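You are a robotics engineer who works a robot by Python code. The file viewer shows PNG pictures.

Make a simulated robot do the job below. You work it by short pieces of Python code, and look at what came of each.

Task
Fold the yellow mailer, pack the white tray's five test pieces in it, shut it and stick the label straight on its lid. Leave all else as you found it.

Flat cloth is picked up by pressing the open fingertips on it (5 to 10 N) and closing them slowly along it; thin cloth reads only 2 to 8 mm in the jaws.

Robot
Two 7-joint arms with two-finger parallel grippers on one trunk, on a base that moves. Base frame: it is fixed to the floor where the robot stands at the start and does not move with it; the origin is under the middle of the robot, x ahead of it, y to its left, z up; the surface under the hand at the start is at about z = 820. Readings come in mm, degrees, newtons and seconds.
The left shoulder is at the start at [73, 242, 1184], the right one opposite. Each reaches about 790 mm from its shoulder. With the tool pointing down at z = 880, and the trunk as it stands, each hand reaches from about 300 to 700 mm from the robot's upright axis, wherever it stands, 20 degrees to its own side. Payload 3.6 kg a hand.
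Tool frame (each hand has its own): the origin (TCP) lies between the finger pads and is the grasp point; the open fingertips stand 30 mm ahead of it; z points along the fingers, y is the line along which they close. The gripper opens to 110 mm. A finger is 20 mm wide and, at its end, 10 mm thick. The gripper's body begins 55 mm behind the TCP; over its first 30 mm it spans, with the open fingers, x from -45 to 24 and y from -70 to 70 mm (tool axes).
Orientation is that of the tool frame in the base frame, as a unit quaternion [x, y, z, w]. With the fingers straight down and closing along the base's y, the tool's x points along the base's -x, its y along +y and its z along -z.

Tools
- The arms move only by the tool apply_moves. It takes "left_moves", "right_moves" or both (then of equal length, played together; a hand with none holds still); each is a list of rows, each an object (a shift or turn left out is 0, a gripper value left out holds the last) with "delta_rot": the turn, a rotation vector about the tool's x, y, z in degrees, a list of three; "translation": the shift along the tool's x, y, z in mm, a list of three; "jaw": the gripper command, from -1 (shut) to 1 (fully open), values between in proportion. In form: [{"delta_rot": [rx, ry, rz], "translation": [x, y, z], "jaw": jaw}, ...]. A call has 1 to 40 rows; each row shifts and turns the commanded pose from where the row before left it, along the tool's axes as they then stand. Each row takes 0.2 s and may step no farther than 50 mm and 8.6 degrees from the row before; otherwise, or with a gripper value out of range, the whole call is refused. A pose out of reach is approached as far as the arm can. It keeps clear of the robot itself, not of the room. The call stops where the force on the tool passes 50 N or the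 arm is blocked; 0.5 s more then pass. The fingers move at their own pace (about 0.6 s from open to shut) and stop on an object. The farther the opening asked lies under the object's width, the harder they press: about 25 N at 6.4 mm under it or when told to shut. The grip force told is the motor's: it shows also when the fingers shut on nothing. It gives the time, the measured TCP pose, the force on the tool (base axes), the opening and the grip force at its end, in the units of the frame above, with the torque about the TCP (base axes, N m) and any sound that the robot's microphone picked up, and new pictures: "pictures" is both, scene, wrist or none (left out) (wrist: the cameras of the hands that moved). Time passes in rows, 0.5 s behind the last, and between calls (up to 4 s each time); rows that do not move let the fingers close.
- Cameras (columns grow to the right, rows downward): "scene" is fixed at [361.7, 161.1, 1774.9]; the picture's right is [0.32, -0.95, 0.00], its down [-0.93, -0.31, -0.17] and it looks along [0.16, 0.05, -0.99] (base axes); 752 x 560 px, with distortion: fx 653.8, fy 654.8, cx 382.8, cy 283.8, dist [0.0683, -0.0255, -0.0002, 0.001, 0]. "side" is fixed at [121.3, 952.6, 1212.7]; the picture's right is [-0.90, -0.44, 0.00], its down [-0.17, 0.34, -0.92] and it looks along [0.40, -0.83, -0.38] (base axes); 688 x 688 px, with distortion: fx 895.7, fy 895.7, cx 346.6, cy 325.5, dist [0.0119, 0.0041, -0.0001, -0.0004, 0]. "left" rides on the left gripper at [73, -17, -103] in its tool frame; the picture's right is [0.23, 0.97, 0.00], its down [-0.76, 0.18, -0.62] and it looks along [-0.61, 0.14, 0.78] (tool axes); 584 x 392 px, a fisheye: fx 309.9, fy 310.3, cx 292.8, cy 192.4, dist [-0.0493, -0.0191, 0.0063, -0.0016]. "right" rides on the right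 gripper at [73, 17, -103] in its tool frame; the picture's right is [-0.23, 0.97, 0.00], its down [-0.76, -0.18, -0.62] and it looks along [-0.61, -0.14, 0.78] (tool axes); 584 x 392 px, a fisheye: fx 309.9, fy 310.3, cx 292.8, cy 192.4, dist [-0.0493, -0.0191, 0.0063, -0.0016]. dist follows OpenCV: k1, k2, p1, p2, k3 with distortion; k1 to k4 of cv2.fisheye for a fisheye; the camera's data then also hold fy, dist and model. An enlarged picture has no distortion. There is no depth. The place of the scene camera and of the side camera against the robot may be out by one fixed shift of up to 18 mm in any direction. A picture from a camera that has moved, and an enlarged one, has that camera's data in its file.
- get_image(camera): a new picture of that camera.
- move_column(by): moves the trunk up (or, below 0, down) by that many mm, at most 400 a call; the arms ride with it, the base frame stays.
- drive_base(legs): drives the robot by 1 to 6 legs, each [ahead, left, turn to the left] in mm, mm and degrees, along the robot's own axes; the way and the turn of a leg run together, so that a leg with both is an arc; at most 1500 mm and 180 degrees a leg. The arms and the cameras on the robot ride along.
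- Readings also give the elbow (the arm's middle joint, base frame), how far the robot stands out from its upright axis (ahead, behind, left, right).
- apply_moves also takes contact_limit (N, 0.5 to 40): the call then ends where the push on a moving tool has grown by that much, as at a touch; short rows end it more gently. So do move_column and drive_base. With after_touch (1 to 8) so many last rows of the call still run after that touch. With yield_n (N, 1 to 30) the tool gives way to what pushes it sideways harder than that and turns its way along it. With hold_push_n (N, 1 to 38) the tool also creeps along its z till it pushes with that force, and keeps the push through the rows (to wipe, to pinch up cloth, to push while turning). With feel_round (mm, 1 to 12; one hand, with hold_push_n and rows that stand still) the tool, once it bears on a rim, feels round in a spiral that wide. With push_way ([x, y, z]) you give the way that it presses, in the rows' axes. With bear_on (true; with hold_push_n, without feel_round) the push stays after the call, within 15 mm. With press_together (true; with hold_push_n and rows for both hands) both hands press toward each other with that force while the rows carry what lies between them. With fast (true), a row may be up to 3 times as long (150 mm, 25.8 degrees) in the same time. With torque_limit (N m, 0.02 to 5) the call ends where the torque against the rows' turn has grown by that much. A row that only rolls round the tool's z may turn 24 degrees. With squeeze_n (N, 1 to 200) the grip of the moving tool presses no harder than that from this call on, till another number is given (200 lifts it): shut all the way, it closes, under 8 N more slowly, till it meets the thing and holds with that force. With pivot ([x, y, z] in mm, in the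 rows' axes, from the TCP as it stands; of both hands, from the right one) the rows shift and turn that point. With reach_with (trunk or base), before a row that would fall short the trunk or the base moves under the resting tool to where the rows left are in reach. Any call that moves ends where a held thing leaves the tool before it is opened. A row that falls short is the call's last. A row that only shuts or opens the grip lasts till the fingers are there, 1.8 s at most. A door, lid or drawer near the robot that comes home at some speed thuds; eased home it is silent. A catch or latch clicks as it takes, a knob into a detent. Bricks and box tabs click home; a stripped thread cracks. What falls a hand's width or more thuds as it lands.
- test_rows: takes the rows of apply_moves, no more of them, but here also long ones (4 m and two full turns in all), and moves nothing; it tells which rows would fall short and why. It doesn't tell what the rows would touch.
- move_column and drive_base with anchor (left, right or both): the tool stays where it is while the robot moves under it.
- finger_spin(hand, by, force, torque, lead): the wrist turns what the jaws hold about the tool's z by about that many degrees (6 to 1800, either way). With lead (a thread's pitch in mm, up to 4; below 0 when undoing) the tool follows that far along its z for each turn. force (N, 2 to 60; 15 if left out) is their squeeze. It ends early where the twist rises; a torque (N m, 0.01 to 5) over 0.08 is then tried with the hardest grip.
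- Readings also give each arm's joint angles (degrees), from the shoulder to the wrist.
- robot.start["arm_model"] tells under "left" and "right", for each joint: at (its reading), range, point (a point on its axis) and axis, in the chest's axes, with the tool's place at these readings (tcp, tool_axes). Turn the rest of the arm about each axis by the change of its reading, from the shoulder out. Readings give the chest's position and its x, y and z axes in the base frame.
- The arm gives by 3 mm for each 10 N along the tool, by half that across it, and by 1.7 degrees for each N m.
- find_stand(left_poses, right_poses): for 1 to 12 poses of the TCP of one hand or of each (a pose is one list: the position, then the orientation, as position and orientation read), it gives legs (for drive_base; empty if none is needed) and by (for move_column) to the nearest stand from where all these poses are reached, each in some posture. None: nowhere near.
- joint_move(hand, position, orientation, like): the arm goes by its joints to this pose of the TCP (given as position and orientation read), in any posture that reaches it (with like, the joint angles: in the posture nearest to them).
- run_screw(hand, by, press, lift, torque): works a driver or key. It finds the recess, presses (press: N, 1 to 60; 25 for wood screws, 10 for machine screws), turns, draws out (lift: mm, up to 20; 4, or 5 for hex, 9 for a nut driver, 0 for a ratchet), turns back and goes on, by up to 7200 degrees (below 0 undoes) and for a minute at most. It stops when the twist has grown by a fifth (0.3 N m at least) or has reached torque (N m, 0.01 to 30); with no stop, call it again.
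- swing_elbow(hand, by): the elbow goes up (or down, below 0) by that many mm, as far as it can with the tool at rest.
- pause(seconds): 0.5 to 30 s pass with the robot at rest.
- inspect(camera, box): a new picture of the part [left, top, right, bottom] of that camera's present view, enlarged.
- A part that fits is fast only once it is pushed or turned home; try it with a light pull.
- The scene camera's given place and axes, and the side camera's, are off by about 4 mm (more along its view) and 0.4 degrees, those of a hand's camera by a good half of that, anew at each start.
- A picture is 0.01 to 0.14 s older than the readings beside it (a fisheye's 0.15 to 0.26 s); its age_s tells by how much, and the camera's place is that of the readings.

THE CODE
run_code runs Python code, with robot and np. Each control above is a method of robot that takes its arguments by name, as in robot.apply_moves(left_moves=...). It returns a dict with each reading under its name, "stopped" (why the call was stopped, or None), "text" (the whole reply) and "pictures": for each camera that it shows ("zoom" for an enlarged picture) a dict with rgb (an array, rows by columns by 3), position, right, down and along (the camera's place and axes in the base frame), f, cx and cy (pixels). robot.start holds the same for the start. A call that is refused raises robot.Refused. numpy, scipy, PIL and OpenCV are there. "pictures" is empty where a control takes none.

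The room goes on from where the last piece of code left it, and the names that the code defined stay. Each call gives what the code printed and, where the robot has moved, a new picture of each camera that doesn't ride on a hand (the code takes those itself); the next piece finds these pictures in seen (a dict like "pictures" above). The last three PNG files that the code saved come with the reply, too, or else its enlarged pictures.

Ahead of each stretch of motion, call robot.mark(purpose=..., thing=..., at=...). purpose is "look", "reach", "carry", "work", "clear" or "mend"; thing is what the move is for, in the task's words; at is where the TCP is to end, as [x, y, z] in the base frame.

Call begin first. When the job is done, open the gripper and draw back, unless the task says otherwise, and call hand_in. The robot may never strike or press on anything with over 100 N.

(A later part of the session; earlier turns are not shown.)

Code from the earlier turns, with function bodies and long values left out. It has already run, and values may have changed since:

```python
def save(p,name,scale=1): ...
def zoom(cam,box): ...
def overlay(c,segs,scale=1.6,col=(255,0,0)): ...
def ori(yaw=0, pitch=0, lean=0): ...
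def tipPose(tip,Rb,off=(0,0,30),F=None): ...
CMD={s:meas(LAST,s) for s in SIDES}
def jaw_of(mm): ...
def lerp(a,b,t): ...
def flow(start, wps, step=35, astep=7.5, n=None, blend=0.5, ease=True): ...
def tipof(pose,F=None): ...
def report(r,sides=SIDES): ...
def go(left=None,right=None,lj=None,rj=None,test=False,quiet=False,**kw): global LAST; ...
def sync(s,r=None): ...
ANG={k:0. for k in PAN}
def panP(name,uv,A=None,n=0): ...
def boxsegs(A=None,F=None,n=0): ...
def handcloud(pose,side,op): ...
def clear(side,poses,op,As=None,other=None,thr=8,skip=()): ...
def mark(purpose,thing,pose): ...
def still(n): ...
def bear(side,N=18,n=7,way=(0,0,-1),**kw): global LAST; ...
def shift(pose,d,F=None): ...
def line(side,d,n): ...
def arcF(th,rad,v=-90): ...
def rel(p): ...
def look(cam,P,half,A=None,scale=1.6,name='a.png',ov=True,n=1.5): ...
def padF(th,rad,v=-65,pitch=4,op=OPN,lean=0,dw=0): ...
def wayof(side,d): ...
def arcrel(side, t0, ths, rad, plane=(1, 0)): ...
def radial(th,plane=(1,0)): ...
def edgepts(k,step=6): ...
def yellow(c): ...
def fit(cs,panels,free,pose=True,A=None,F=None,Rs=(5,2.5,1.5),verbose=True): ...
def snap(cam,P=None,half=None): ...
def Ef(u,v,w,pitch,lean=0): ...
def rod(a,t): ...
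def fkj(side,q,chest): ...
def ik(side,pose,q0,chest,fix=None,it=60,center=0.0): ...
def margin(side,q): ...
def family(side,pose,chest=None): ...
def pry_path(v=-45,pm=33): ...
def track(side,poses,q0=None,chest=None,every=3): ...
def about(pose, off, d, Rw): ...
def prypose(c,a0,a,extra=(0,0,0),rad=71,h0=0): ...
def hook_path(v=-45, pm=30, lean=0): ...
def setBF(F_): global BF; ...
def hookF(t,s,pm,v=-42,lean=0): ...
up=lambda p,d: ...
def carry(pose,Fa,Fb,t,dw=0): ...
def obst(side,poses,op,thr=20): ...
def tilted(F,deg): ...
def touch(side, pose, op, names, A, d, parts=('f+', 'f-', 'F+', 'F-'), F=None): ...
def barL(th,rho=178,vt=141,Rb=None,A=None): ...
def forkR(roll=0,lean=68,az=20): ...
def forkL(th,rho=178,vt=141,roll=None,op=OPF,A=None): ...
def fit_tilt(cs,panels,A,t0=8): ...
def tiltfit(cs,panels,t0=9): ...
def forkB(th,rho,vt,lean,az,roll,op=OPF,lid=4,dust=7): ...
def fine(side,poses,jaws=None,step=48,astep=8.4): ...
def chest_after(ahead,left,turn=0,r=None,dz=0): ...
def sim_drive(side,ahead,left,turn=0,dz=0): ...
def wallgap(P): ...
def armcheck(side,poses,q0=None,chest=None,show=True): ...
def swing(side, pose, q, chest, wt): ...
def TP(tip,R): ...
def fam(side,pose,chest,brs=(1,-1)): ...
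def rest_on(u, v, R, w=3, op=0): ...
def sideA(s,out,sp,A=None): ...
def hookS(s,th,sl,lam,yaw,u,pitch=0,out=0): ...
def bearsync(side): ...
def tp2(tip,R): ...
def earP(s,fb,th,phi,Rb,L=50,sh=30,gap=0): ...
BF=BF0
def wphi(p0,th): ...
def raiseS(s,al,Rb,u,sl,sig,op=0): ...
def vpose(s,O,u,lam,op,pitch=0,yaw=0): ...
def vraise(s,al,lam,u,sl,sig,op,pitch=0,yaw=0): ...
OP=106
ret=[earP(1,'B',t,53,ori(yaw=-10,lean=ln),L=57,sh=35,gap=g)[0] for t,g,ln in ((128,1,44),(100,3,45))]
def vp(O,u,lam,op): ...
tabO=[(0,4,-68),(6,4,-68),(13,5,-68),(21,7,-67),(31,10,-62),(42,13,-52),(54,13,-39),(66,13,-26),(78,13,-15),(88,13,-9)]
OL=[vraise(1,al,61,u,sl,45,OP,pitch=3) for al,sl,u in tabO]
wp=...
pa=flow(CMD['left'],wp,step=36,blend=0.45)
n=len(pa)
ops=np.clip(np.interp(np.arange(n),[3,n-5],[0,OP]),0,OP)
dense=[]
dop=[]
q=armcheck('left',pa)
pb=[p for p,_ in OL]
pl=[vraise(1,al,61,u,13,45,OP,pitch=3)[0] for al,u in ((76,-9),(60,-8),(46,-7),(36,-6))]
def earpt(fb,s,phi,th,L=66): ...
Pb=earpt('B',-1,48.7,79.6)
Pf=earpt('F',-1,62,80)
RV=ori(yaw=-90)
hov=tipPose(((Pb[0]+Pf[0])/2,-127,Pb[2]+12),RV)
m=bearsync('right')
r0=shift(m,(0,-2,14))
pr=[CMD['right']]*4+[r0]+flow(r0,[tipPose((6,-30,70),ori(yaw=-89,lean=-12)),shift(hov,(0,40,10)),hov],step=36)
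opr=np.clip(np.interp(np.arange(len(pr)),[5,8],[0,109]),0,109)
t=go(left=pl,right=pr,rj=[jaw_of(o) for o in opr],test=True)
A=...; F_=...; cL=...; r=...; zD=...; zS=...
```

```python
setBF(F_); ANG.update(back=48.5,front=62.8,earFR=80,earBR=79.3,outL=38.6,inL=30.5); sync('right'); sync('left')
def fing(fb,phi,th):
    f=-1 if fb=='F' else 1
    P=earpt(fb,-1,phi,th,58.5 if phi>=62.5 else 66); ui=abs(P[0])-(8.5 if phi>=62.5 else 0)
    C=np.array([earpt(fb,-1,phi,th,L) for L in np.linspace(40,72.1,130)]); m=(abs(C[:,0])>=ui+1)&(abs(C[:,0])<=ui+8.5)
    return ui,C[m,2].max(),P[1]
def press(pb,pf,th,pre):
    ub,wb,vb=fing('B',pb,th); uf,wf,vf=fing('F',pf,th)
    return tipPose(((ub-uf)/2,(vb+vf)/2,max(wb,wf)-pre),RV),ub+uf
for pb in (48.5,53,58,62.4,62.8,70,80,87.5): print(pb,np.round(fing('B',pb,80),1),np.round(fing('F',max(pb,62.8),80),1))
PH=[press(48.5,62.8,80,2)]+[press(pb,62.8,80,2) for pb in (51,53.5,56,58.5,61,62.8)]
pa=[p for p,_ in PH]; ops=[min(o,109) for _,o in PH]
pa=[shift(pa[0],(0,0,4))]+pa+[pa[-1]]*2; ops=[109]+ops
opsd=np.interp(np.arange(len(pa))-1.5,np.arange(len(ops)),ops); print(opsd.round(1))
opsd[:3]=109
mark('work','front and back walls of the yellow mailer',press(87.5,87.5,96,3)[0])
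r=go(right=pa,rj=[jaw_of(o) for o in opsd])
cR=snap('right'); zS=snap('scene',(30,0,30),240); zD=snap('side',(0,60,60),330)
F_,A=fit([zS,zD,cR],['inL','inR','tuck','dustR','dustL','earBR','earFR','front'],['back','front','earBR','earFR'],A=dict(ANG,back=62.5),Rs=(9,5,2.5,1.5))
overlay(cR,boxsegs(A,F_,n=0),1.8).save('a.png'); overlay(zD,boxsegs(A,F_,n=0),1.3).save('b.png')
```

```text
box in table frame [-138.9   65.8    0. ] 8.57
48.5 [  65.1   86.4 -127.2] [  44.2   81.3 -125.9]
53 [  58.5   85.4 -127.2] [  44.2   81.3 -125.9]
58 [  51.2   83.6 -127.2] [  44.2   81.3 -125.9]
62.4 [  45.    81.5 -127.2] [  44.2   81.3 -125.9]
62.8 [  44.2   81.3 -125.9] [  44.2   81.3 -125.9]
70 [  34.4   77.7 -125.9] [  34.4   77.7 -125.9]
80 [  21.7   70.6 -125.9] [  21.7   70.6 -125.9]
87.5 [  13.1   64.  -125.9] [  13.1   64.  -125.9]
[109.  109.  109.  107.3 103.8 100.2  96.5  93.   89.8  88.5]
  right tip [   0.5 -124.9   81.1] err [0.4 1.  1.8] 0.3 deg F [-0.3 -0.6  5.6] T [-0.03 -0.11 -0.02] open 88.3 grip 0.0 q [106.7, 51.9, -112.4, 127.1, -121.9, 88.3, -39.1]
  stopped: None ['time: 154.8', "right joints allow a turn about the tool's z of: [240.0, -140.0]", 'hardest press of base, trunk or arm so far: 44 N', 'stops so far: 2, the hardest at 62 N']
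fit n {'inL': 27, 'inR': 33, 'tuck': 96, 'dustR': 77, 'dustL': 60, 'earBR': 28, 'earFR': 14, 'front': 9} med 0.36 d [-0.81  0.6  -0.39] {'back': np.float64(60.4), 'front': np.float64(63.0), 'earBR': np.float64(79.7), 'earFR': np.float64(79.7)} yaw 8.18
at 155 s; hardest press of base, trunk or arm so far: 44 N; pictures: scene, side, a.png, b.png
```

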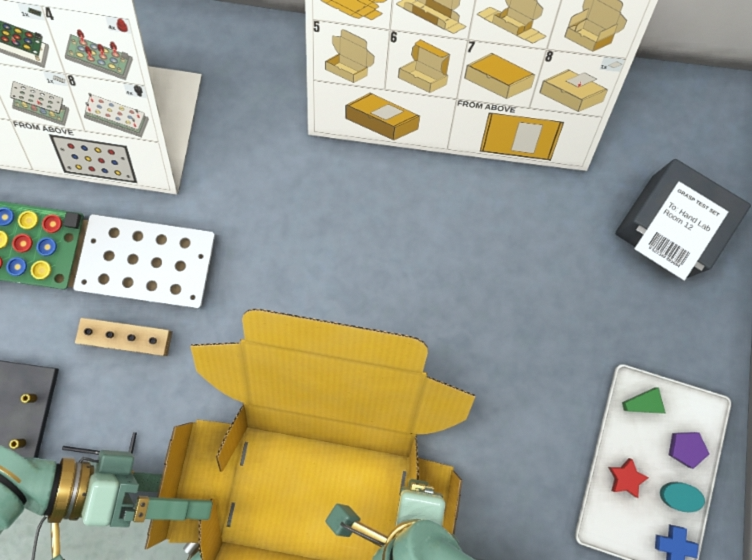

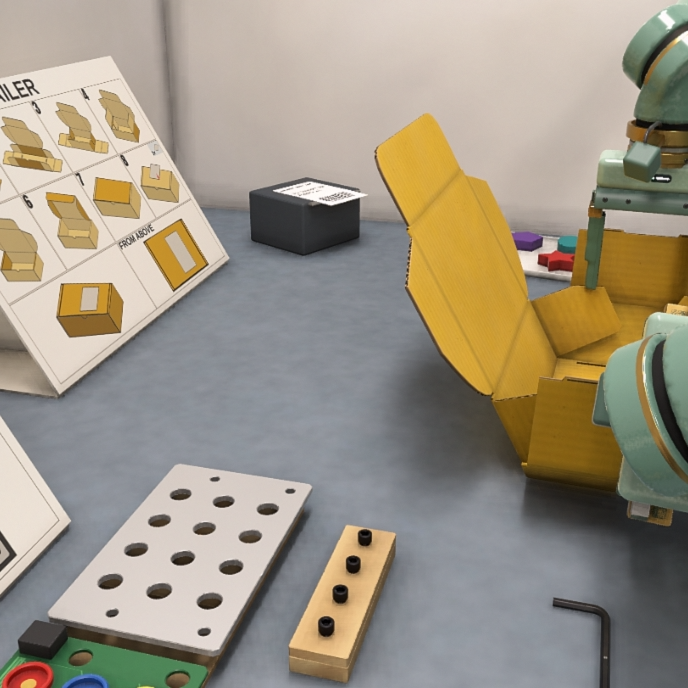

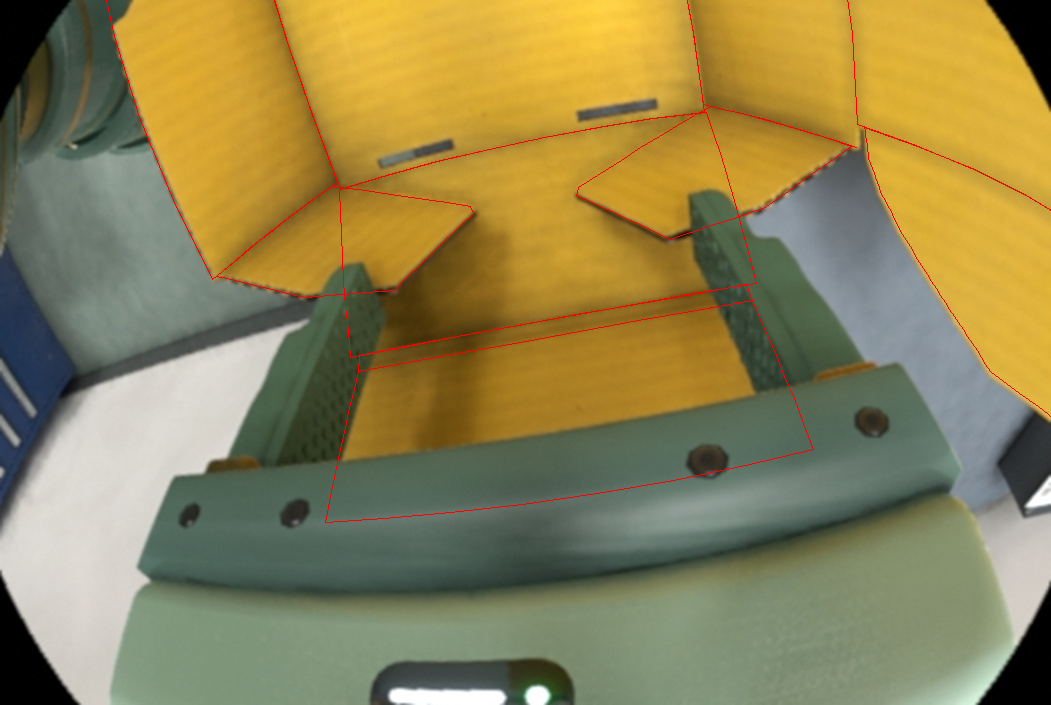

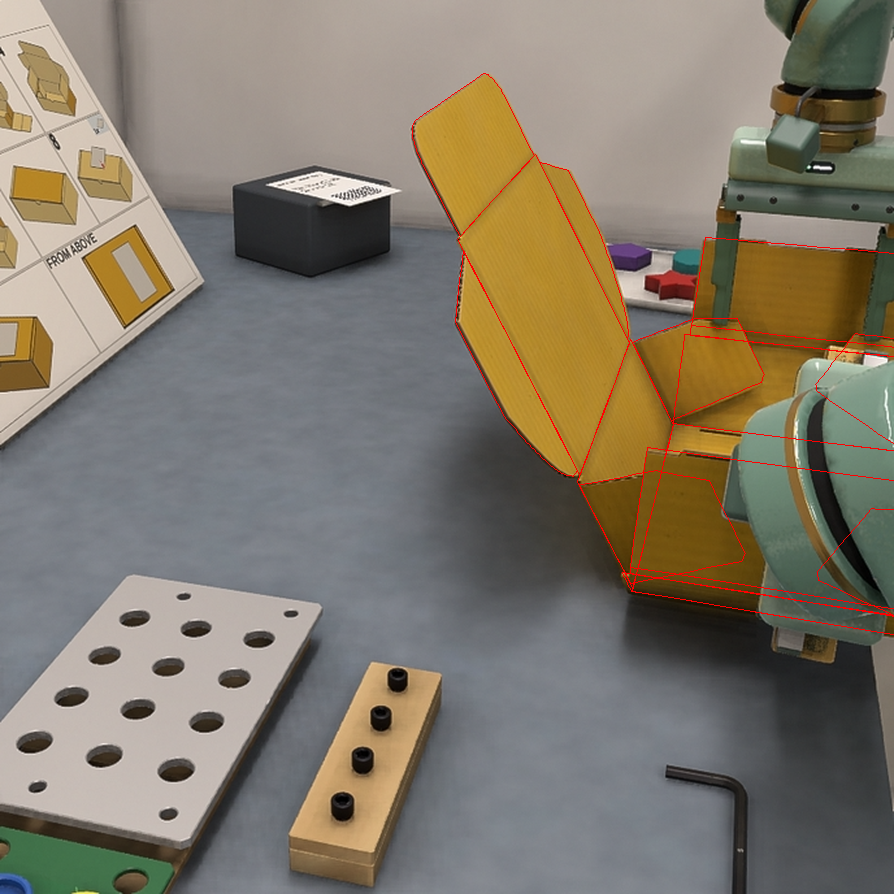

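```python
cmdR=CMD['right']; setBF(F_); ANG.update(back=60.4,front=63)
phis=np.linspace(63,87.5,13)[1:]
PH=[press(p,p,80+(p-63)/24.5*15,2+(p-63)/24.5*1.6) for p in phis]
off=cmdR[0]-press(62.8,62.8,80,2)[0][0]; print('offset',(off@BF.R).round(1))
pa=[(p[0]+off*(1-0.6*(i+1)/12),cmdR[1]) for i,(p,_) in enumerate(PH)]; ops=[88.5]+[o for _,o in PH]
pa=pa+[pa[-1]]*2
opsd=np.interp(np.arange(len(pa))+1-1.5,np.arange(len(ops)),ops); opsd[0]=88.5; print(opsd.round(1),[tipof(p).round(1) for p in pa[::3]])
armcheck('right',pa)
r=go(right=pa,rj=[jaw_of(o) for o in opsd]); report(r,['left'])
cR=snap('right'); cL=snap('left'); zS=snap('scene',(30,0,30),240); zD=snap('side',(0,60,100),330)
F_,A=fit([zS,zD,cR],['inL','inR','tuck','dustR','dustL','earBR','earFR','front'],['back','front','earBR','earFR'],A=dict(ANG,back=86,front=87.5,earBR=95,earFR=95),Rs=(9,5,2.5,1.5))
overlay(cR,boxsegs(A,F_,n=0),1.8).save('a.png'); overlay(zS,boxsegs(A,F_,n=0),1.5).save('b.png'); save(cL,'c.png',1.6)
```

```text
box in table frame [-139.7   66.     0. ] 8.21
offset [ 1.6 -0.2  0. ]
[88.5 85.2 78.9 73.1 67.3 61.7 56.3 51.  45.8 40.8 36.  31.4 27.  24.8] [array([   1.5, -124.8,   78.3]), array([   1.3, -121. ,   74.6]), array([   1. , -117.1,   70. ]), array([   0.8, -113.2,   64.5]), array([   0.6, -110.7,   60.4])]
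arm right wall gap 123 table gap 228 joint margin 18 err 0.000 end q [  99.   49. -108.  125. -126.   90.  -38.] elbow TF [-234. -308.  358.]
  right tip [   1.1 -108.5   65.1] err [0.2 2.1 4.7] 0.5 deg F [ 0.7 -1.3 13.3] T [ 0.01 -0.01 -0.02] open 25.2 grip 0.0 q [104.1, 48.4, -113.3, 125.8, -123.6, 85.7, -34.8]
  stopped: None ['time: 157.7', "right joints allow a turn about the tool's z of: [240.0, -150.0]", 'hardest press of base, trunk or arm so far: 44 N', 'stops so far: 2, the hardest at 62 N']
  left tip [-10.3 141.4  82.1] err [-0.   1.3 -0.9] 0.2 deg F [-0.  -0.3 -0.3] T [-0.01  0.    0.  ] open 105.4 grip 0.1 q [18.0, 27.8, -19.8, 117.9, 109.9, -92.2, 61.2]
  stopped: None ['time: 157.7', "right joints allow a turn about the tool's z of: [240.0, -150.0]", 'hardest press of base, trunk or arm so far: 44 N', 'stops so far: 2, the hardest at 62 N']
fit n {'inL': 34, 'inR': 32, 'tuck': 81, 'dustR': 49, 'dustL': 48, 'earBR': 20, 'earFR': 19, 'front': 18} med 0.43 d [ 0.61  0.2  -0.09] {'back': np.float64(84.0), 'front': np.float64(85.5), 'earBR': np.float64(94.3), 'earFR': np.float64(93.9)} yaw 8.11
at 158 s; hardest press of base, trunk or arm so far: 44 N; pictures: scene, side, a.png, b.png, c.png
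```

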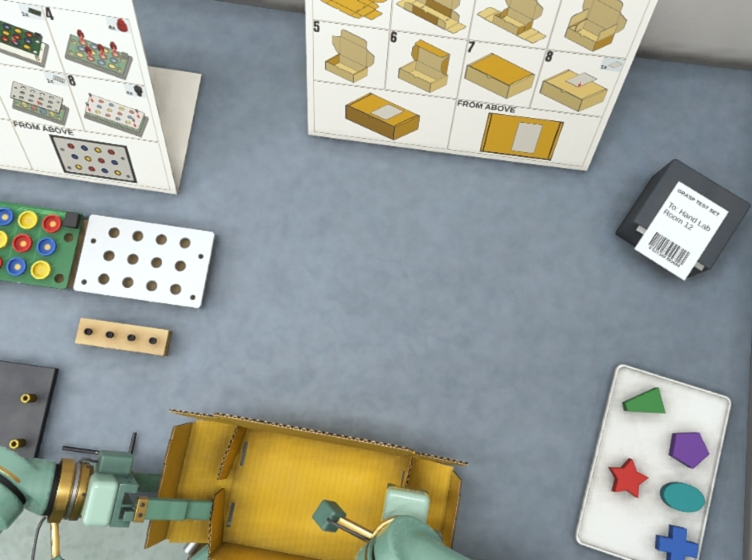

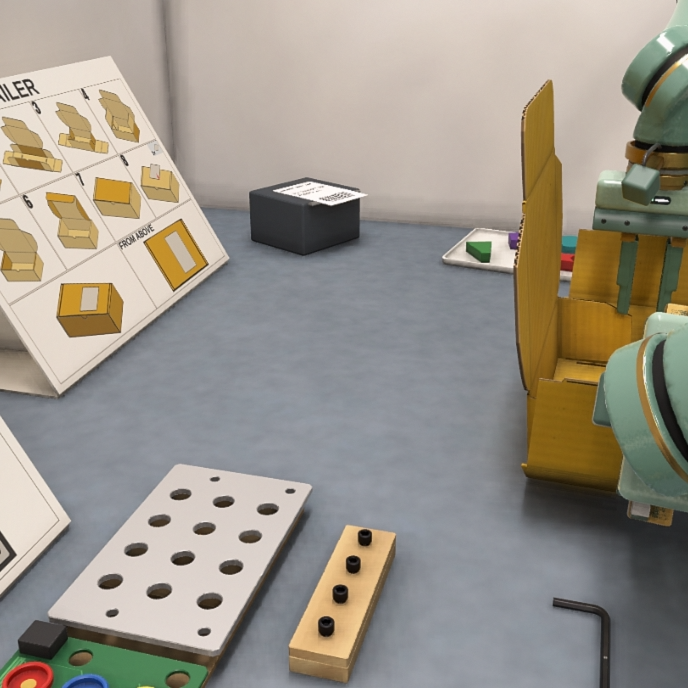

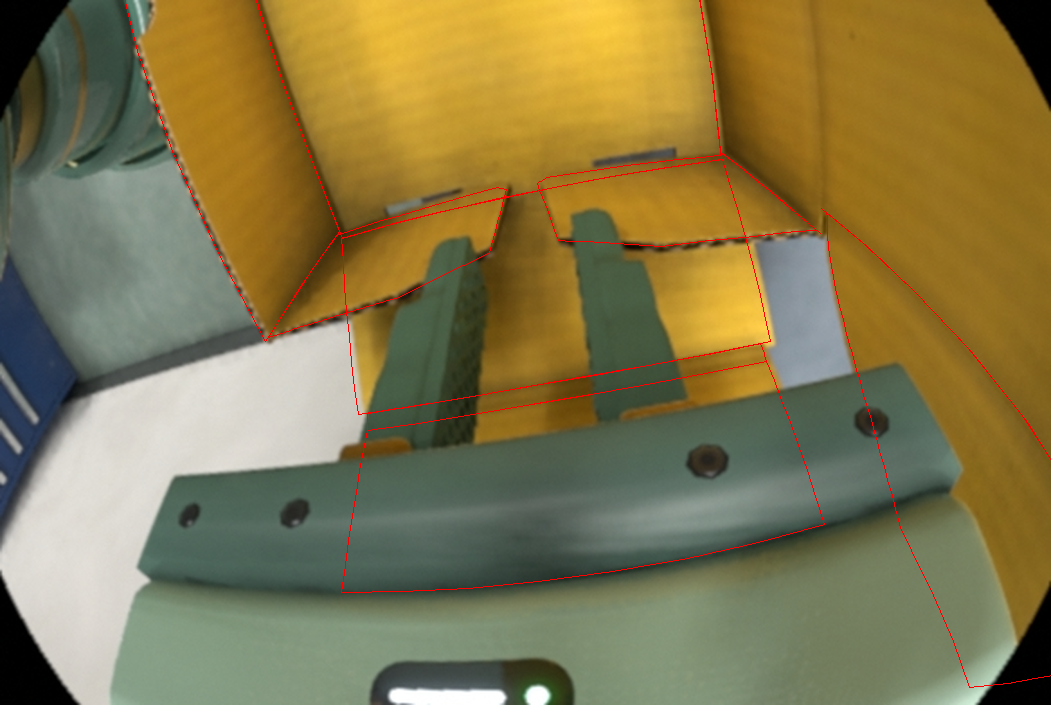

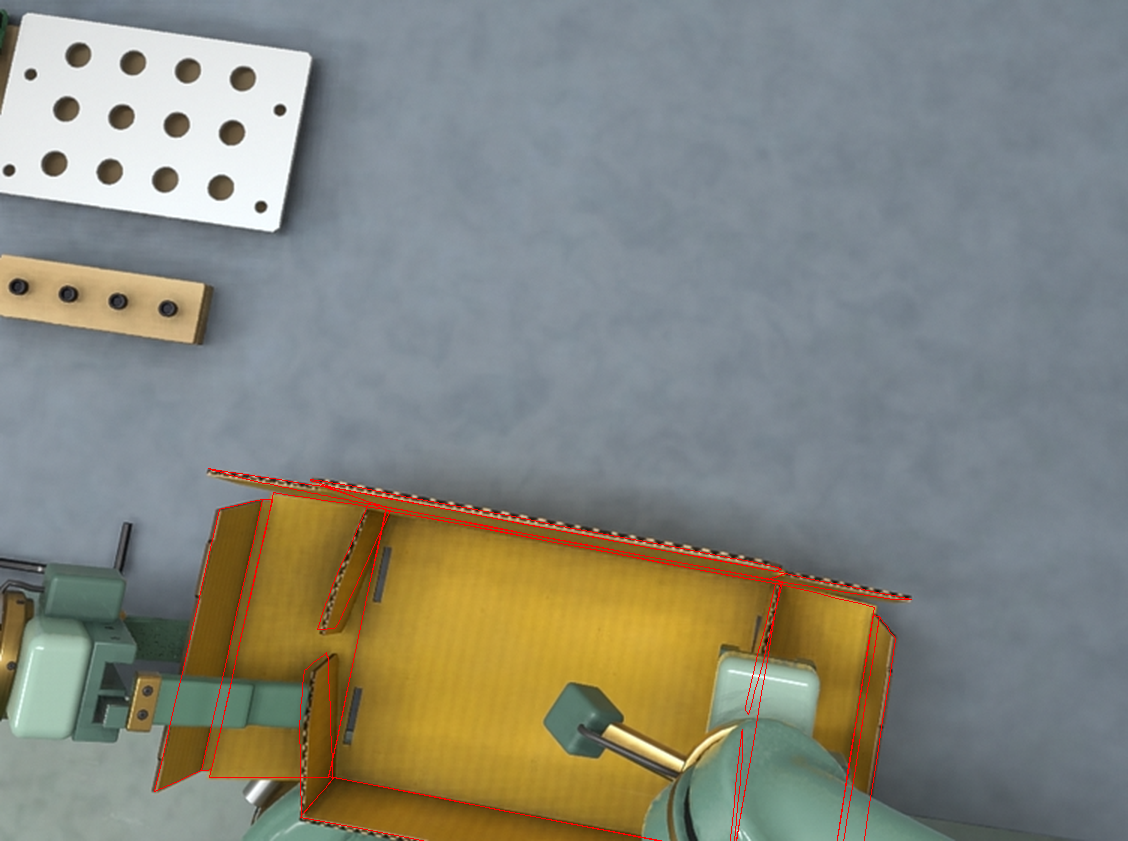

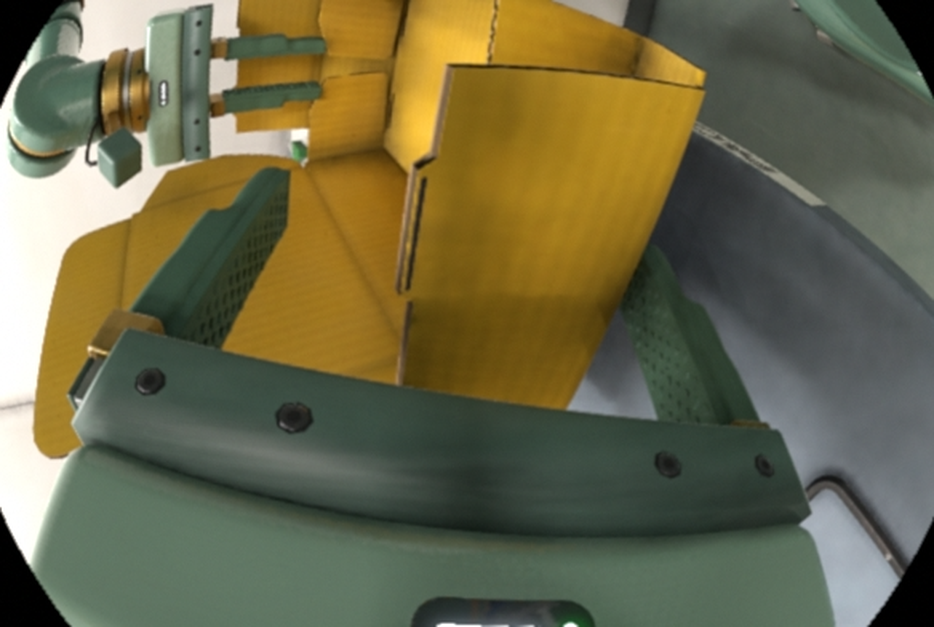

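```python
cmdR=CMD['right']; setBF(F_); ANG.update(back=87,front=88,earBR=95,earFR=95,earFL=89,earBL=89); sync('left')
def vsq(s,al,sig,ro,ri,u,pitch=0,yaw=0,go_=0.0,h1=None):
    k='L' if s>0 else 'R'; A=dict(ANG); A['out'+k]=al; A['sp'+k]=h1 if h1 is not None else sig*0.47; A['in'+k]=sig-A['sp'+k]
    O=panP('out'+k,(0,s*(190.5-ro)),A,-1.5-go_); I=panP('in'+k,(0,s*(197.5+ri)),A,-1.5)
    O=np.array([s*O[1],O[2]]); I=np.array([s*I[1],I[2]]); d=I-O
    lam=np.degrees(np.arctan2(d[1],-d[0])); op=np.linalg.norm(d)
    return vpose(s,O,u,lam,op,pitch,yaw),op,lam,A
tabV=[(52,13,48),(62,15,48),(72,18,48),(82,21,48),(92,24,48),(104,28,48),(116,32,48),(128,36,48),(140,40,48),(151,42,48),(161,44,48),(170,45,48)]
VL=[vsq(1,89.5,sg,ro,ri,-8,pitch=3,go_=1.0) for sg,ro,ri in tabV]
for (sg,_,_),(p,op,lam,A) in zip(tabV,VL): print(sg,tipof(p).round(1),round(op,1),round(lam,1))
clear('left',[v[0] for v in VL],[v[1] for v in VL],[v[3] for v in VL],other=(cmdR,20),thr=10)
up=[vraise(1,al,lam,-8,13,46,OP,pitch=3) for al,lam in ((48,61),(60,62),(72,63),(82,64),(89,64))]
clear('left',[p for p,_ in up],OP,[a for _,a in up],other=(cmdR,20),thr=10)
O=panP('outL',(0,190.5-13),dict(ANG,outL=89.5),-2.0)[1:]
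cl=[(vpose(1,O,-8,lam,op,3),op) for lam,op in ((64,92),(63,78),(59,69))]
for sg in (40,46): clear('left',[p for p,_ in cl],[o for _,o in cl],sideA(1,88,sg),thr=20)
armcheck('left',[p for p,_ in up]+[p for p,_ in cl]+[v[0] for v in VL])
go(left=[p for p,_ in up]+[p for p,_ in cl]+fine('left',[v[0] for v in VL])[-len(VL):],test=True);
```

```text
box in table frame [-139.1   65.8    0. ] 8.14
52 [ -9.3 101.1  85.2] 65.6 50.3
62 [-9.2 98.4 80.6] 65.5 43.9
72 [-9.1 96.3 75.2] 65.3 38.3
82 [-8.9 95.  69.5] 64.3 33.1
92 [-8.8 94.4 63.7] 62.4 28.1
104 [-8.6 94.6 56.4] 59.1 22.8
116 [-8.4 95.9 49.4] 54.5 18.0
128 [-8.3 98.2 42.7] 48.6 13.7
140 [ -8.2 101.4  36.7] 41.5 10.3
151 [ -8.1 104.9  32.6] 33.8 5.6
161 [ -8.  108.6  29.5] 26.3 2.3
170 [ -8.  112.1  27.7] 19.2 -1.8
clear left {('earFL', 'f+'): (2.5, 11), ('earBL', 'f+'): (4.6, 11), ('outL', 'f+'): (-0.0, 11), ('spL', 'f+'): (9.6, 0), ('inL', 'f-'): (-0.5, 3), 'hand': (63.7, 11), ('outL', 'F+'): (-0.9, 11), ('earFL', 'F+'): (2.3, 11), ('spL', 'F+'): (-0.9, 11), ('earBL', 'F+'): (5.2, 11), ('inL', 'F-'): (5.3, 11), ('inL', 'F+'): (6.0, 11)}
clear left {('outL', 'f+'): (-0.3, 0), ('spL', 'f+'): (3.4, 0), ('inL', 'f+'): (7.7, 0), 'hand': (85.5, 4), ('earFL', 'f+'): (3.2, 4), ('earBL', 'f+'): (6.1, 4)}
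clear left {('earFL', 'f+'): (3.1, 0), ('earBL', 'f+'): (5.8, 0), ('outL', 'f+'): (-0.5, 0), ('spL', 'f+'): (9.2, 2), ('inL', 'f+'): (16.0, 2), ('inL', 'f-'): (-3.1, 2), ('outL', 'F+'): (19.9, 2), ('spL', 'F+'): (19.9, 2)}
clear left {('earFL', 'f+'): (3.1, 0), ('earBL', 'f+'): (5.8, 0), ('outL', 'f+'): (-0.5, 0), ('spL', 'f+'): (9.2, 2), ('inL', 'f+'): (16.1, 2), ('inL', 'f-'): (2.1, 2), ('outL', 'F+'): (19.9, 2), ('spL', 'F+'): (19.9, 2)}
arm left  table gap 98 joint margin 22 err 0.000 end q [  71.   17.  -83.  109.  104. -122.  129.] elbow TF [-186.  458.  224.]
test 20 rows: every row is in reach
at 158 s; hardest press of base, trunk or arm so far: 44 N; pictures: scene, side
```

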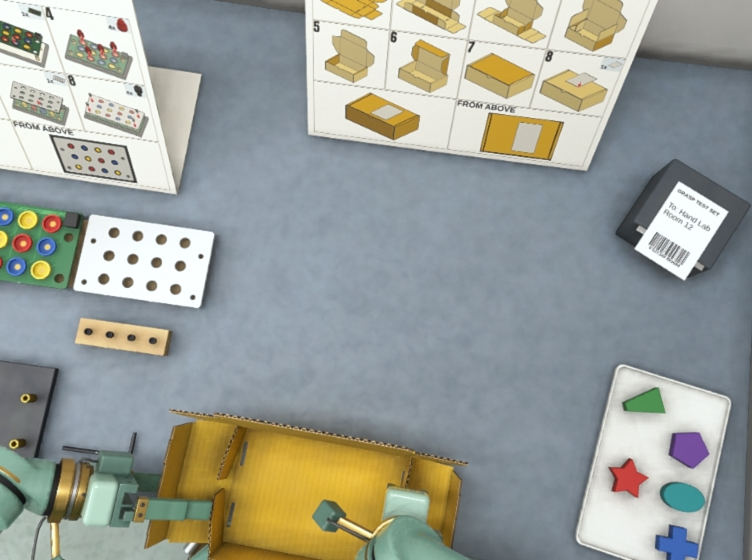

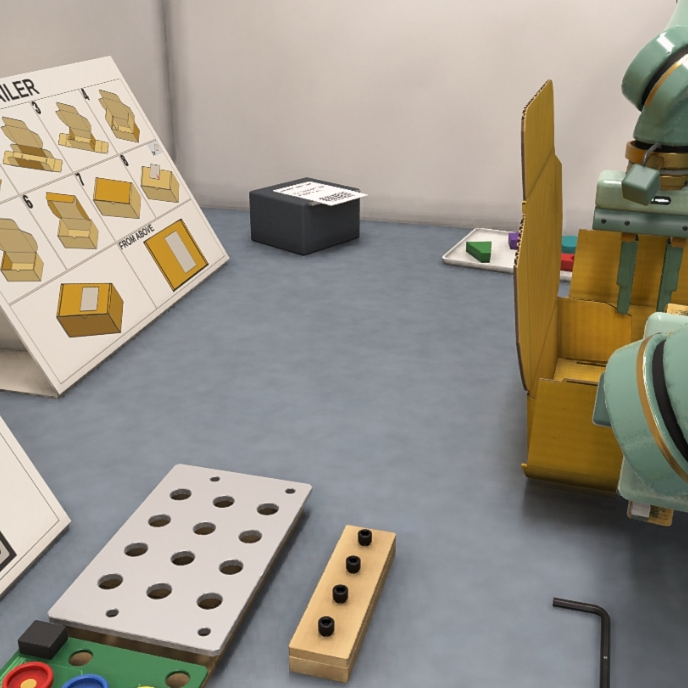

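```python
pl=[p for p,_ in up]+[p for p,_ in cl]+[lerp(cl[-1][0],VL[0][0],0.5)]+[v[0] for v in VL[:6]]
ol=[OP]*len(up)+[o for _,o in cl]+[69]+[65.5]*4+[62,58.5]
pl=pl+[pl[-1]]; ol=[OP]+ol
pr=[shift(cmdR,(0,0,-1.3)),shift(cmdR,(0,0,-2.7))]; orr=[24.8,24.8,18.5]
CMD['right']=cmdR
mark('work','left side wall of the yellow mailer',VL[-1][0])
r=go(left=pl,right=pr,lj=[jaw_of(o) for o in ol],rj=[jaw_of(o) for o in orr])
cR=snap('right'); cL=snap('left'); zS=snap('scene',(10,60,30),130); zD=snap('side',(0,60,100),330)
A=dict(VL[5][3])
F_,A=fit([zS,zD,cR],['inL','outL','inR','tuck','dustR','dustL','earBR','earFR','front'],['back','front','earBR','outL','inL'],A=A,Rs=(6,4,2.5,1.5))
overlay(cL,boxsegs(A,F_,n=0),1.6).save('a.png'); save(zS,'b.png',1.5); save(cR,'c.png',1.6)
```

```text
left tip [-8.6 92.6 56.6] err [-0.1 -2.   0.2] 0.2 deg F [0.2 1.5 0.1] T [ 0.05  0.02 -0.02] open 58.8 grip 1.4 q [46.5, 21.2, -53.5, 119.0, 94.5, -118.3, 109.9]
  right tip [   0.7 -109.4   62.3] err [0.5 0.9 4.6] 0.4 deg F [-0.7  0.6  9.9] T [-0.01 -0.03  0.  ] open 16.8 grip 0.1 q [103.9, 48.5, -113.4, 125.7, -123.6, 85.5, -35.0]
  stopped: None ['time: 162.2', "left joints allow a turn about the tool's z of: [280.0, -60.0]", "right joints allow a turn about the tool's z of: [240.0, -150.0]", 'hardest press of base, trunk or arm so far: 44 N', 'stops so far: 2, the hardest at 62 N']
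fit n {'inL': 10, 'outL': 22, 'inR': 15, 'tuck': 73, 'dustR': 35, 'dustL': 42, 'earBR': 15, 'earFR': 15, 'front': 16} med 0.32 d [ 0.53 -0.35  0.06] {'back': np.float64(87.7), 'front': np.float64(88.0), 'earBR': np.float64(95.1), 'outL': np.float64(86.2), 'inL': np.float64(54.3)} yaw 8.21
at 162 s; hardest press of base, trunk or arm so far: 44 N; pictures: scene, side, a.png, b.png, c.png
```

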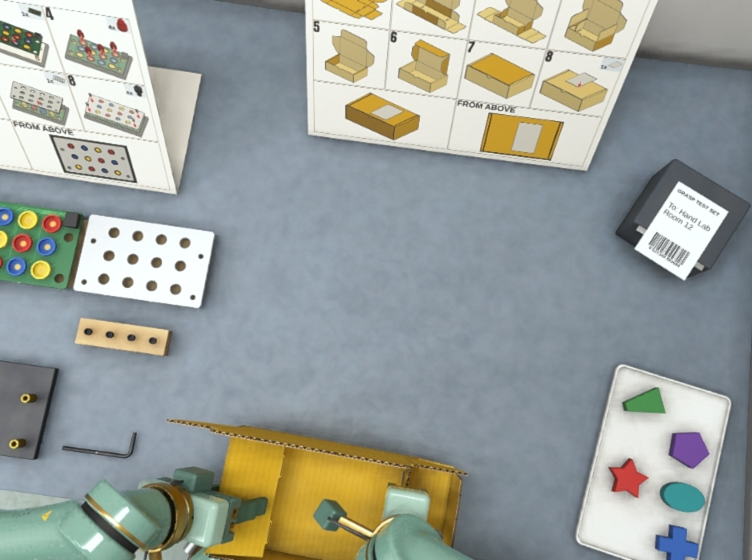

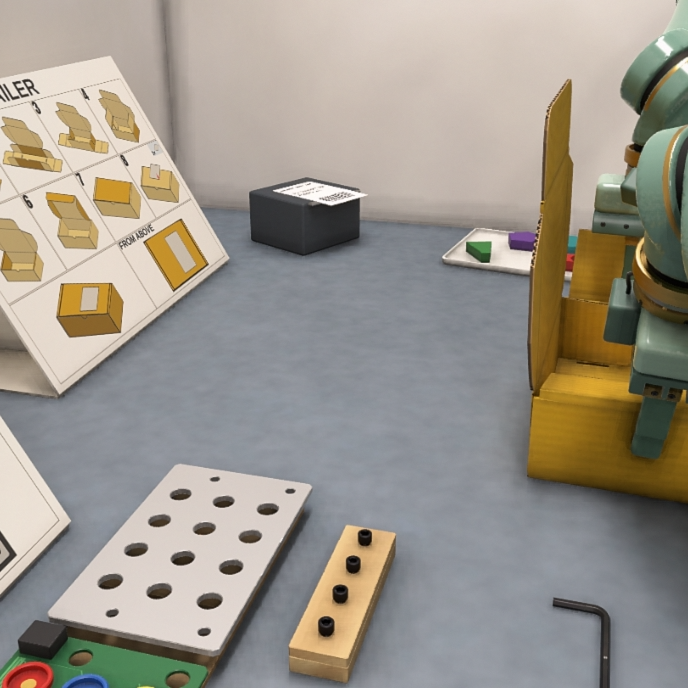

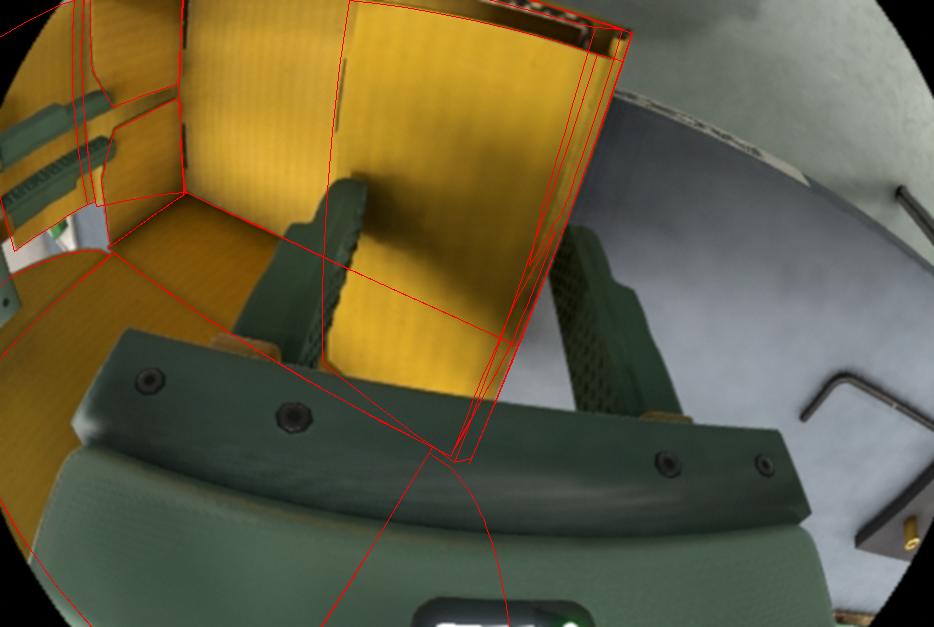

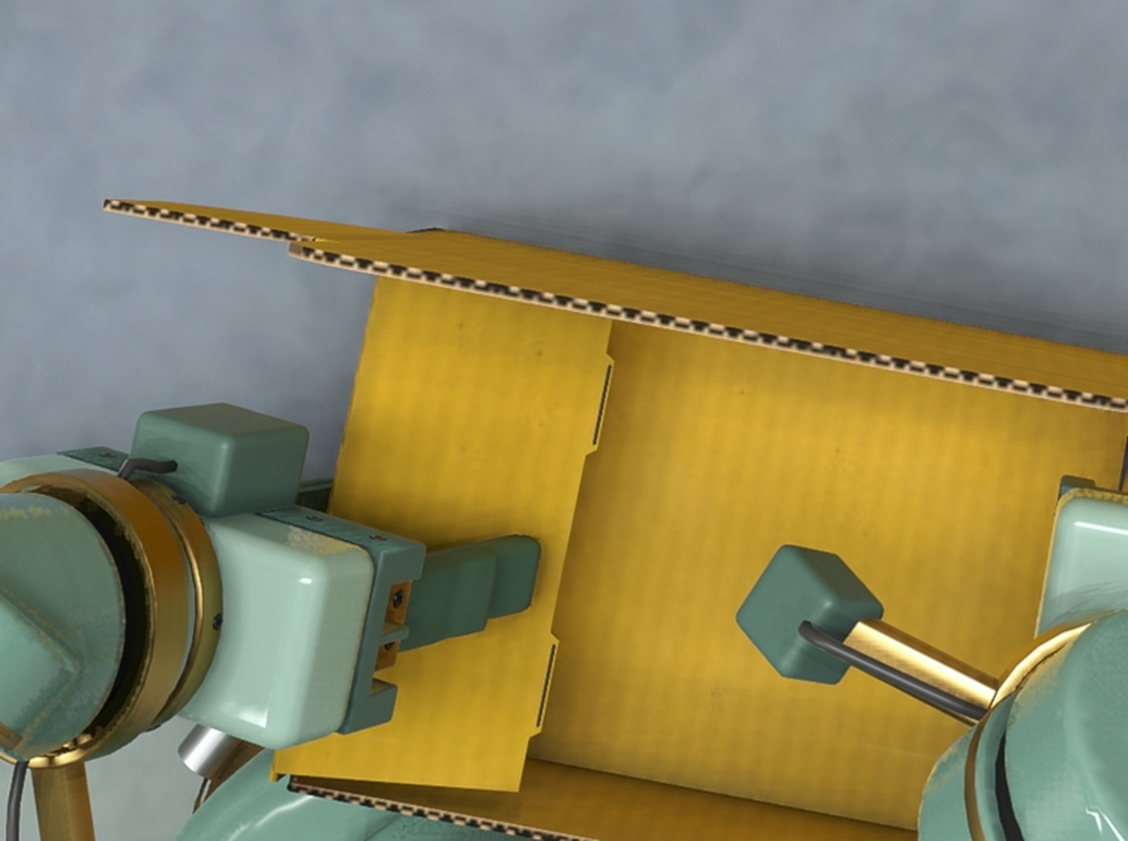

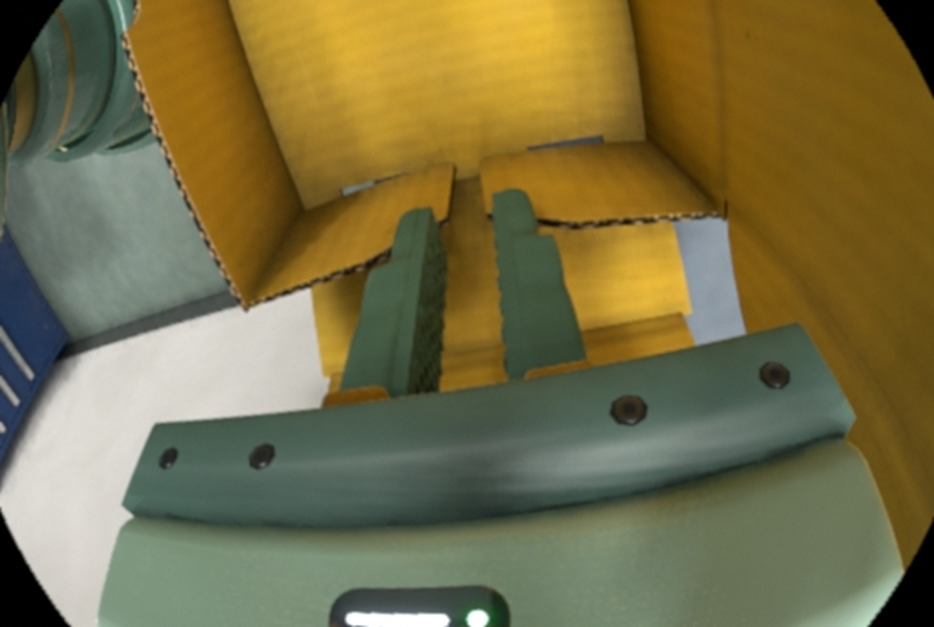

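```python
cmdL=CMD['left']; cmdR=CMD['right']
pl=[v[0] for v in VL[6:11]]+[vpose(1,(121.8,26.5),-8,0.5,19.2,3)]
ol=[58.5]+[v[1] for v in VL[6:11]]+[19.2]
pl=pl+[pl[-1]]*2
r=go(left=pl,lj=[jaw_of(o) for o in ol]); report(r,['right'])
cR=snap('right'); cL=snap('left'); zS=snap('scene',(0,100,30),70)
save(cL,'a.png',1.6); save(zS,'b.png',1.5); z=zoom('left',[190,0,400,140]); save(z,'c.png',1.5)
```

```text
left tip [ -6.9 110.4  27.1] err [ 1.2 -1.9  0.6] 0.3 deg F [ 0.9 -3.   1.1] T [-0.01  0.    0.03] open 21.3 grip 8.9 q [59.6, 16.0, -71.6, 110.5, 103.1, -134.4, 130.3]
  stopped: None ['time: 164.4', "left joints allow a turn about the tool's z of: [310.0, -40.0]", 'hardest press of base, trunk or arm so far: 44 N', 'stops so far: 2, the hardest at 62 N']
  right tip [   0.9 -109.9   62.3] err [0.6 0.5 4.6] 0.4 deg F [-1.4  0.5 11.5] T [-0.02 -0.01 -0.01] open 16.5 grip 0.0 q [103.8, 48.4, -113.4, 125.6, -123.6, 85.4, -35.0]
  stopped: None ['time: 164.4', "left joints allow a turn about the tool's z of: [310.0, -40.0]", 'hardest press of base, trunk or arm so far: 44 N', 'stops so far: 2, the hardest at 62 N']
at 165 s; hardest press of base, trunk or arm so far: 44 N; pictures: scene, side, a.png, b.png, c.png
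```

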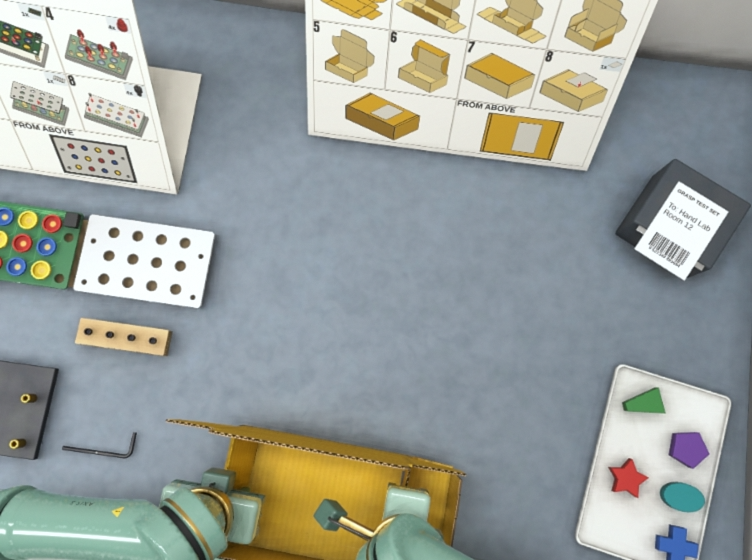

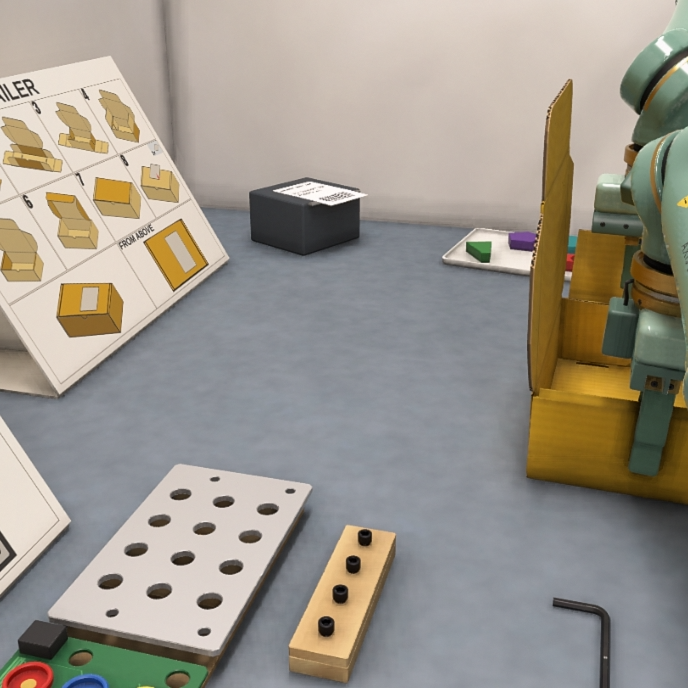

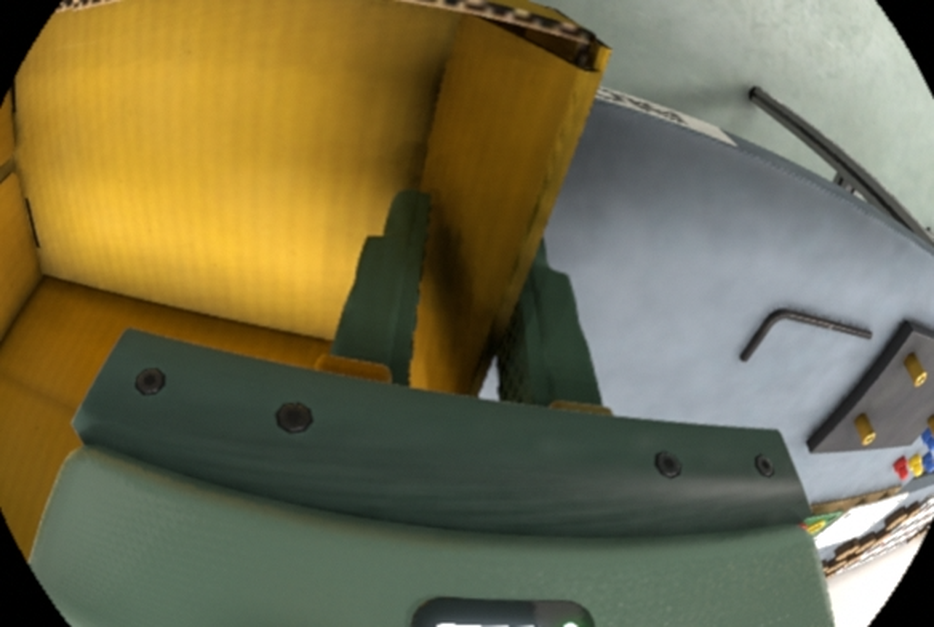

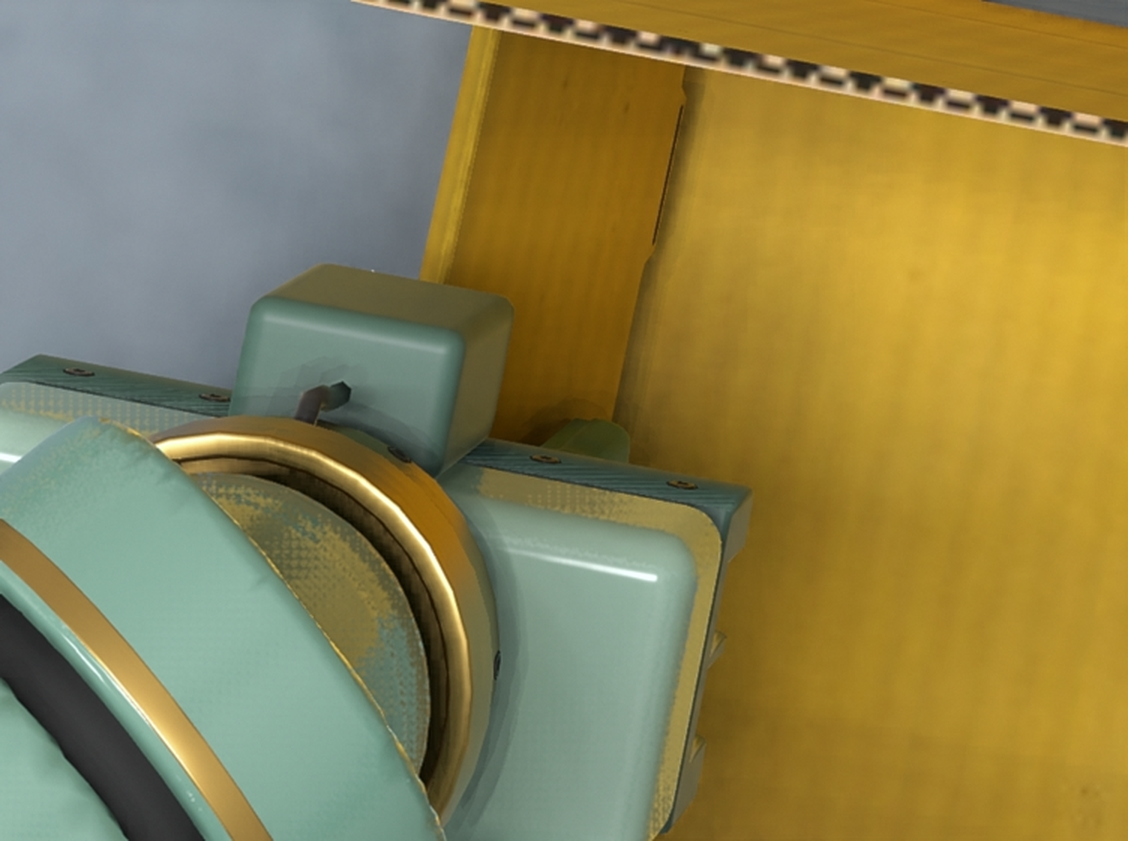

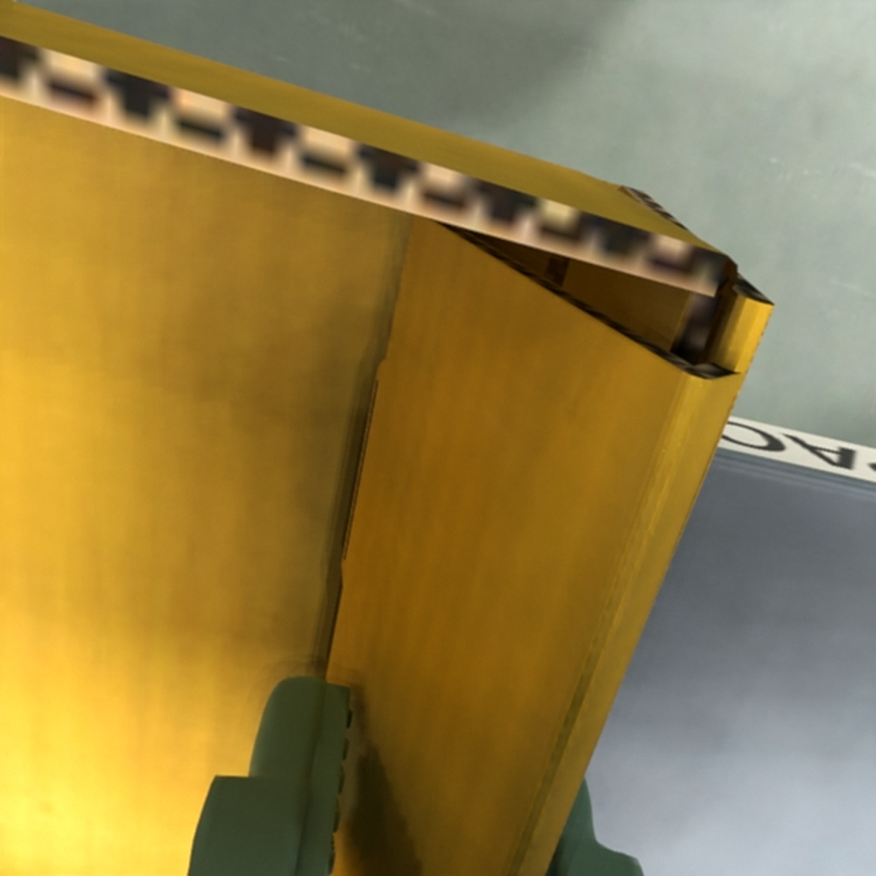

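```python
c0=CMD['left']
pl=[shift(c0,(0,1.2,-0.3)),shift(c0,(0,2.6,-0.7)),shift(c0,(0,3.8,-1.2)),shift(c0,(0,4.2,-1.5))]; pl+= [pl[-1]]*2
ol=[19.2,15.5,11.5,6,6,6]
r=go(left=pl,lj=[jaw_of(o) for o in ol]); report(r,['right'])
print(r['text'][-700:])
cL=snap('left'); zS=snap('scene',(0,100,30),70)
save(cL,'a.png',1.6); save(zS,'b.png',1.5); z=zoom('left',[190,0,400,140]); save(z,'c.png',1.5)
```

```text
left tip [ -8.8 117.2  24.2] err [-0.9  0.7 -0.8] 0.3 deg F [-0.2  3.4  1.1] T [ 0.09 -0.01 -0.02] open 9.2 grip 12.8 q [59.3, 17.0, -71.5, 111.1, 102.7, -134.2, 129.7]
  stopped: None ['time: 167.1', "left joints allow a turn about the tool's z of: [310.0, -40.0]", 'hardest press of base, trunk or arm so far: 44 N', 'stops so far: 2, the hardest at 62 N']
  right tip [   1.  -109.5   62.4] err [0.7 0.9 4.7] 0.4 deg F [-0.2 -1.3 11.6] T [-0.04 -0.06  0.02] open 17.0 grip 0.0 q [103.8, 48.4, -113.4, 125.6, -123.7, 85.4, -35.0]
  stopped: None ['time: 167.1', "left joints allow a turn about the tool's z of: [310.0, -40.0]", 'hardest press of base, trunk or arm so far: 44 N', 'stops so far: 2, the hardest at 62 N']
0.653, 0.757, 0.003, 0.0]
right_ft_force: [0.0, -1.3, 11.6]
right_mean force: [-0.27, -0.19, 10.57]
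right_ft_torque: [-0.03, -0.06, 0.02]
right_opening: 17.0
right_grasp_force: 0.0
right_joint angles: [103.8, 48.4, -113.4, 125.6, -123.7, 85.4, -35.0]
right_elbow: [186.7, -169.2, 1195.3]
left joints allow a turn about the tool's z of: [310.0, -40.0]
trunk travel left (down, up): [-300.0, 463.0]
robot x, y, heading: [-190.4, 227.0, 10.3]
stands out: [445.0, 320.0, 368.0, 528.0]
chest position: [-139.2, 237.5, 1187.6]
chest axes: [[0.9731, 0.1778, -0.1467], [-0.1798, 0.9837, -0.0005], [0.1442, 0.0269, 0.9892]]
hardest press of base, trunk or arm so far: 44 N
stops so far: 2, the hardest at 62 N
at 167 s; hardest press of base, trunk or arm so far: 44 N; pictures: scene, side, a.png, b.png, c.png
```

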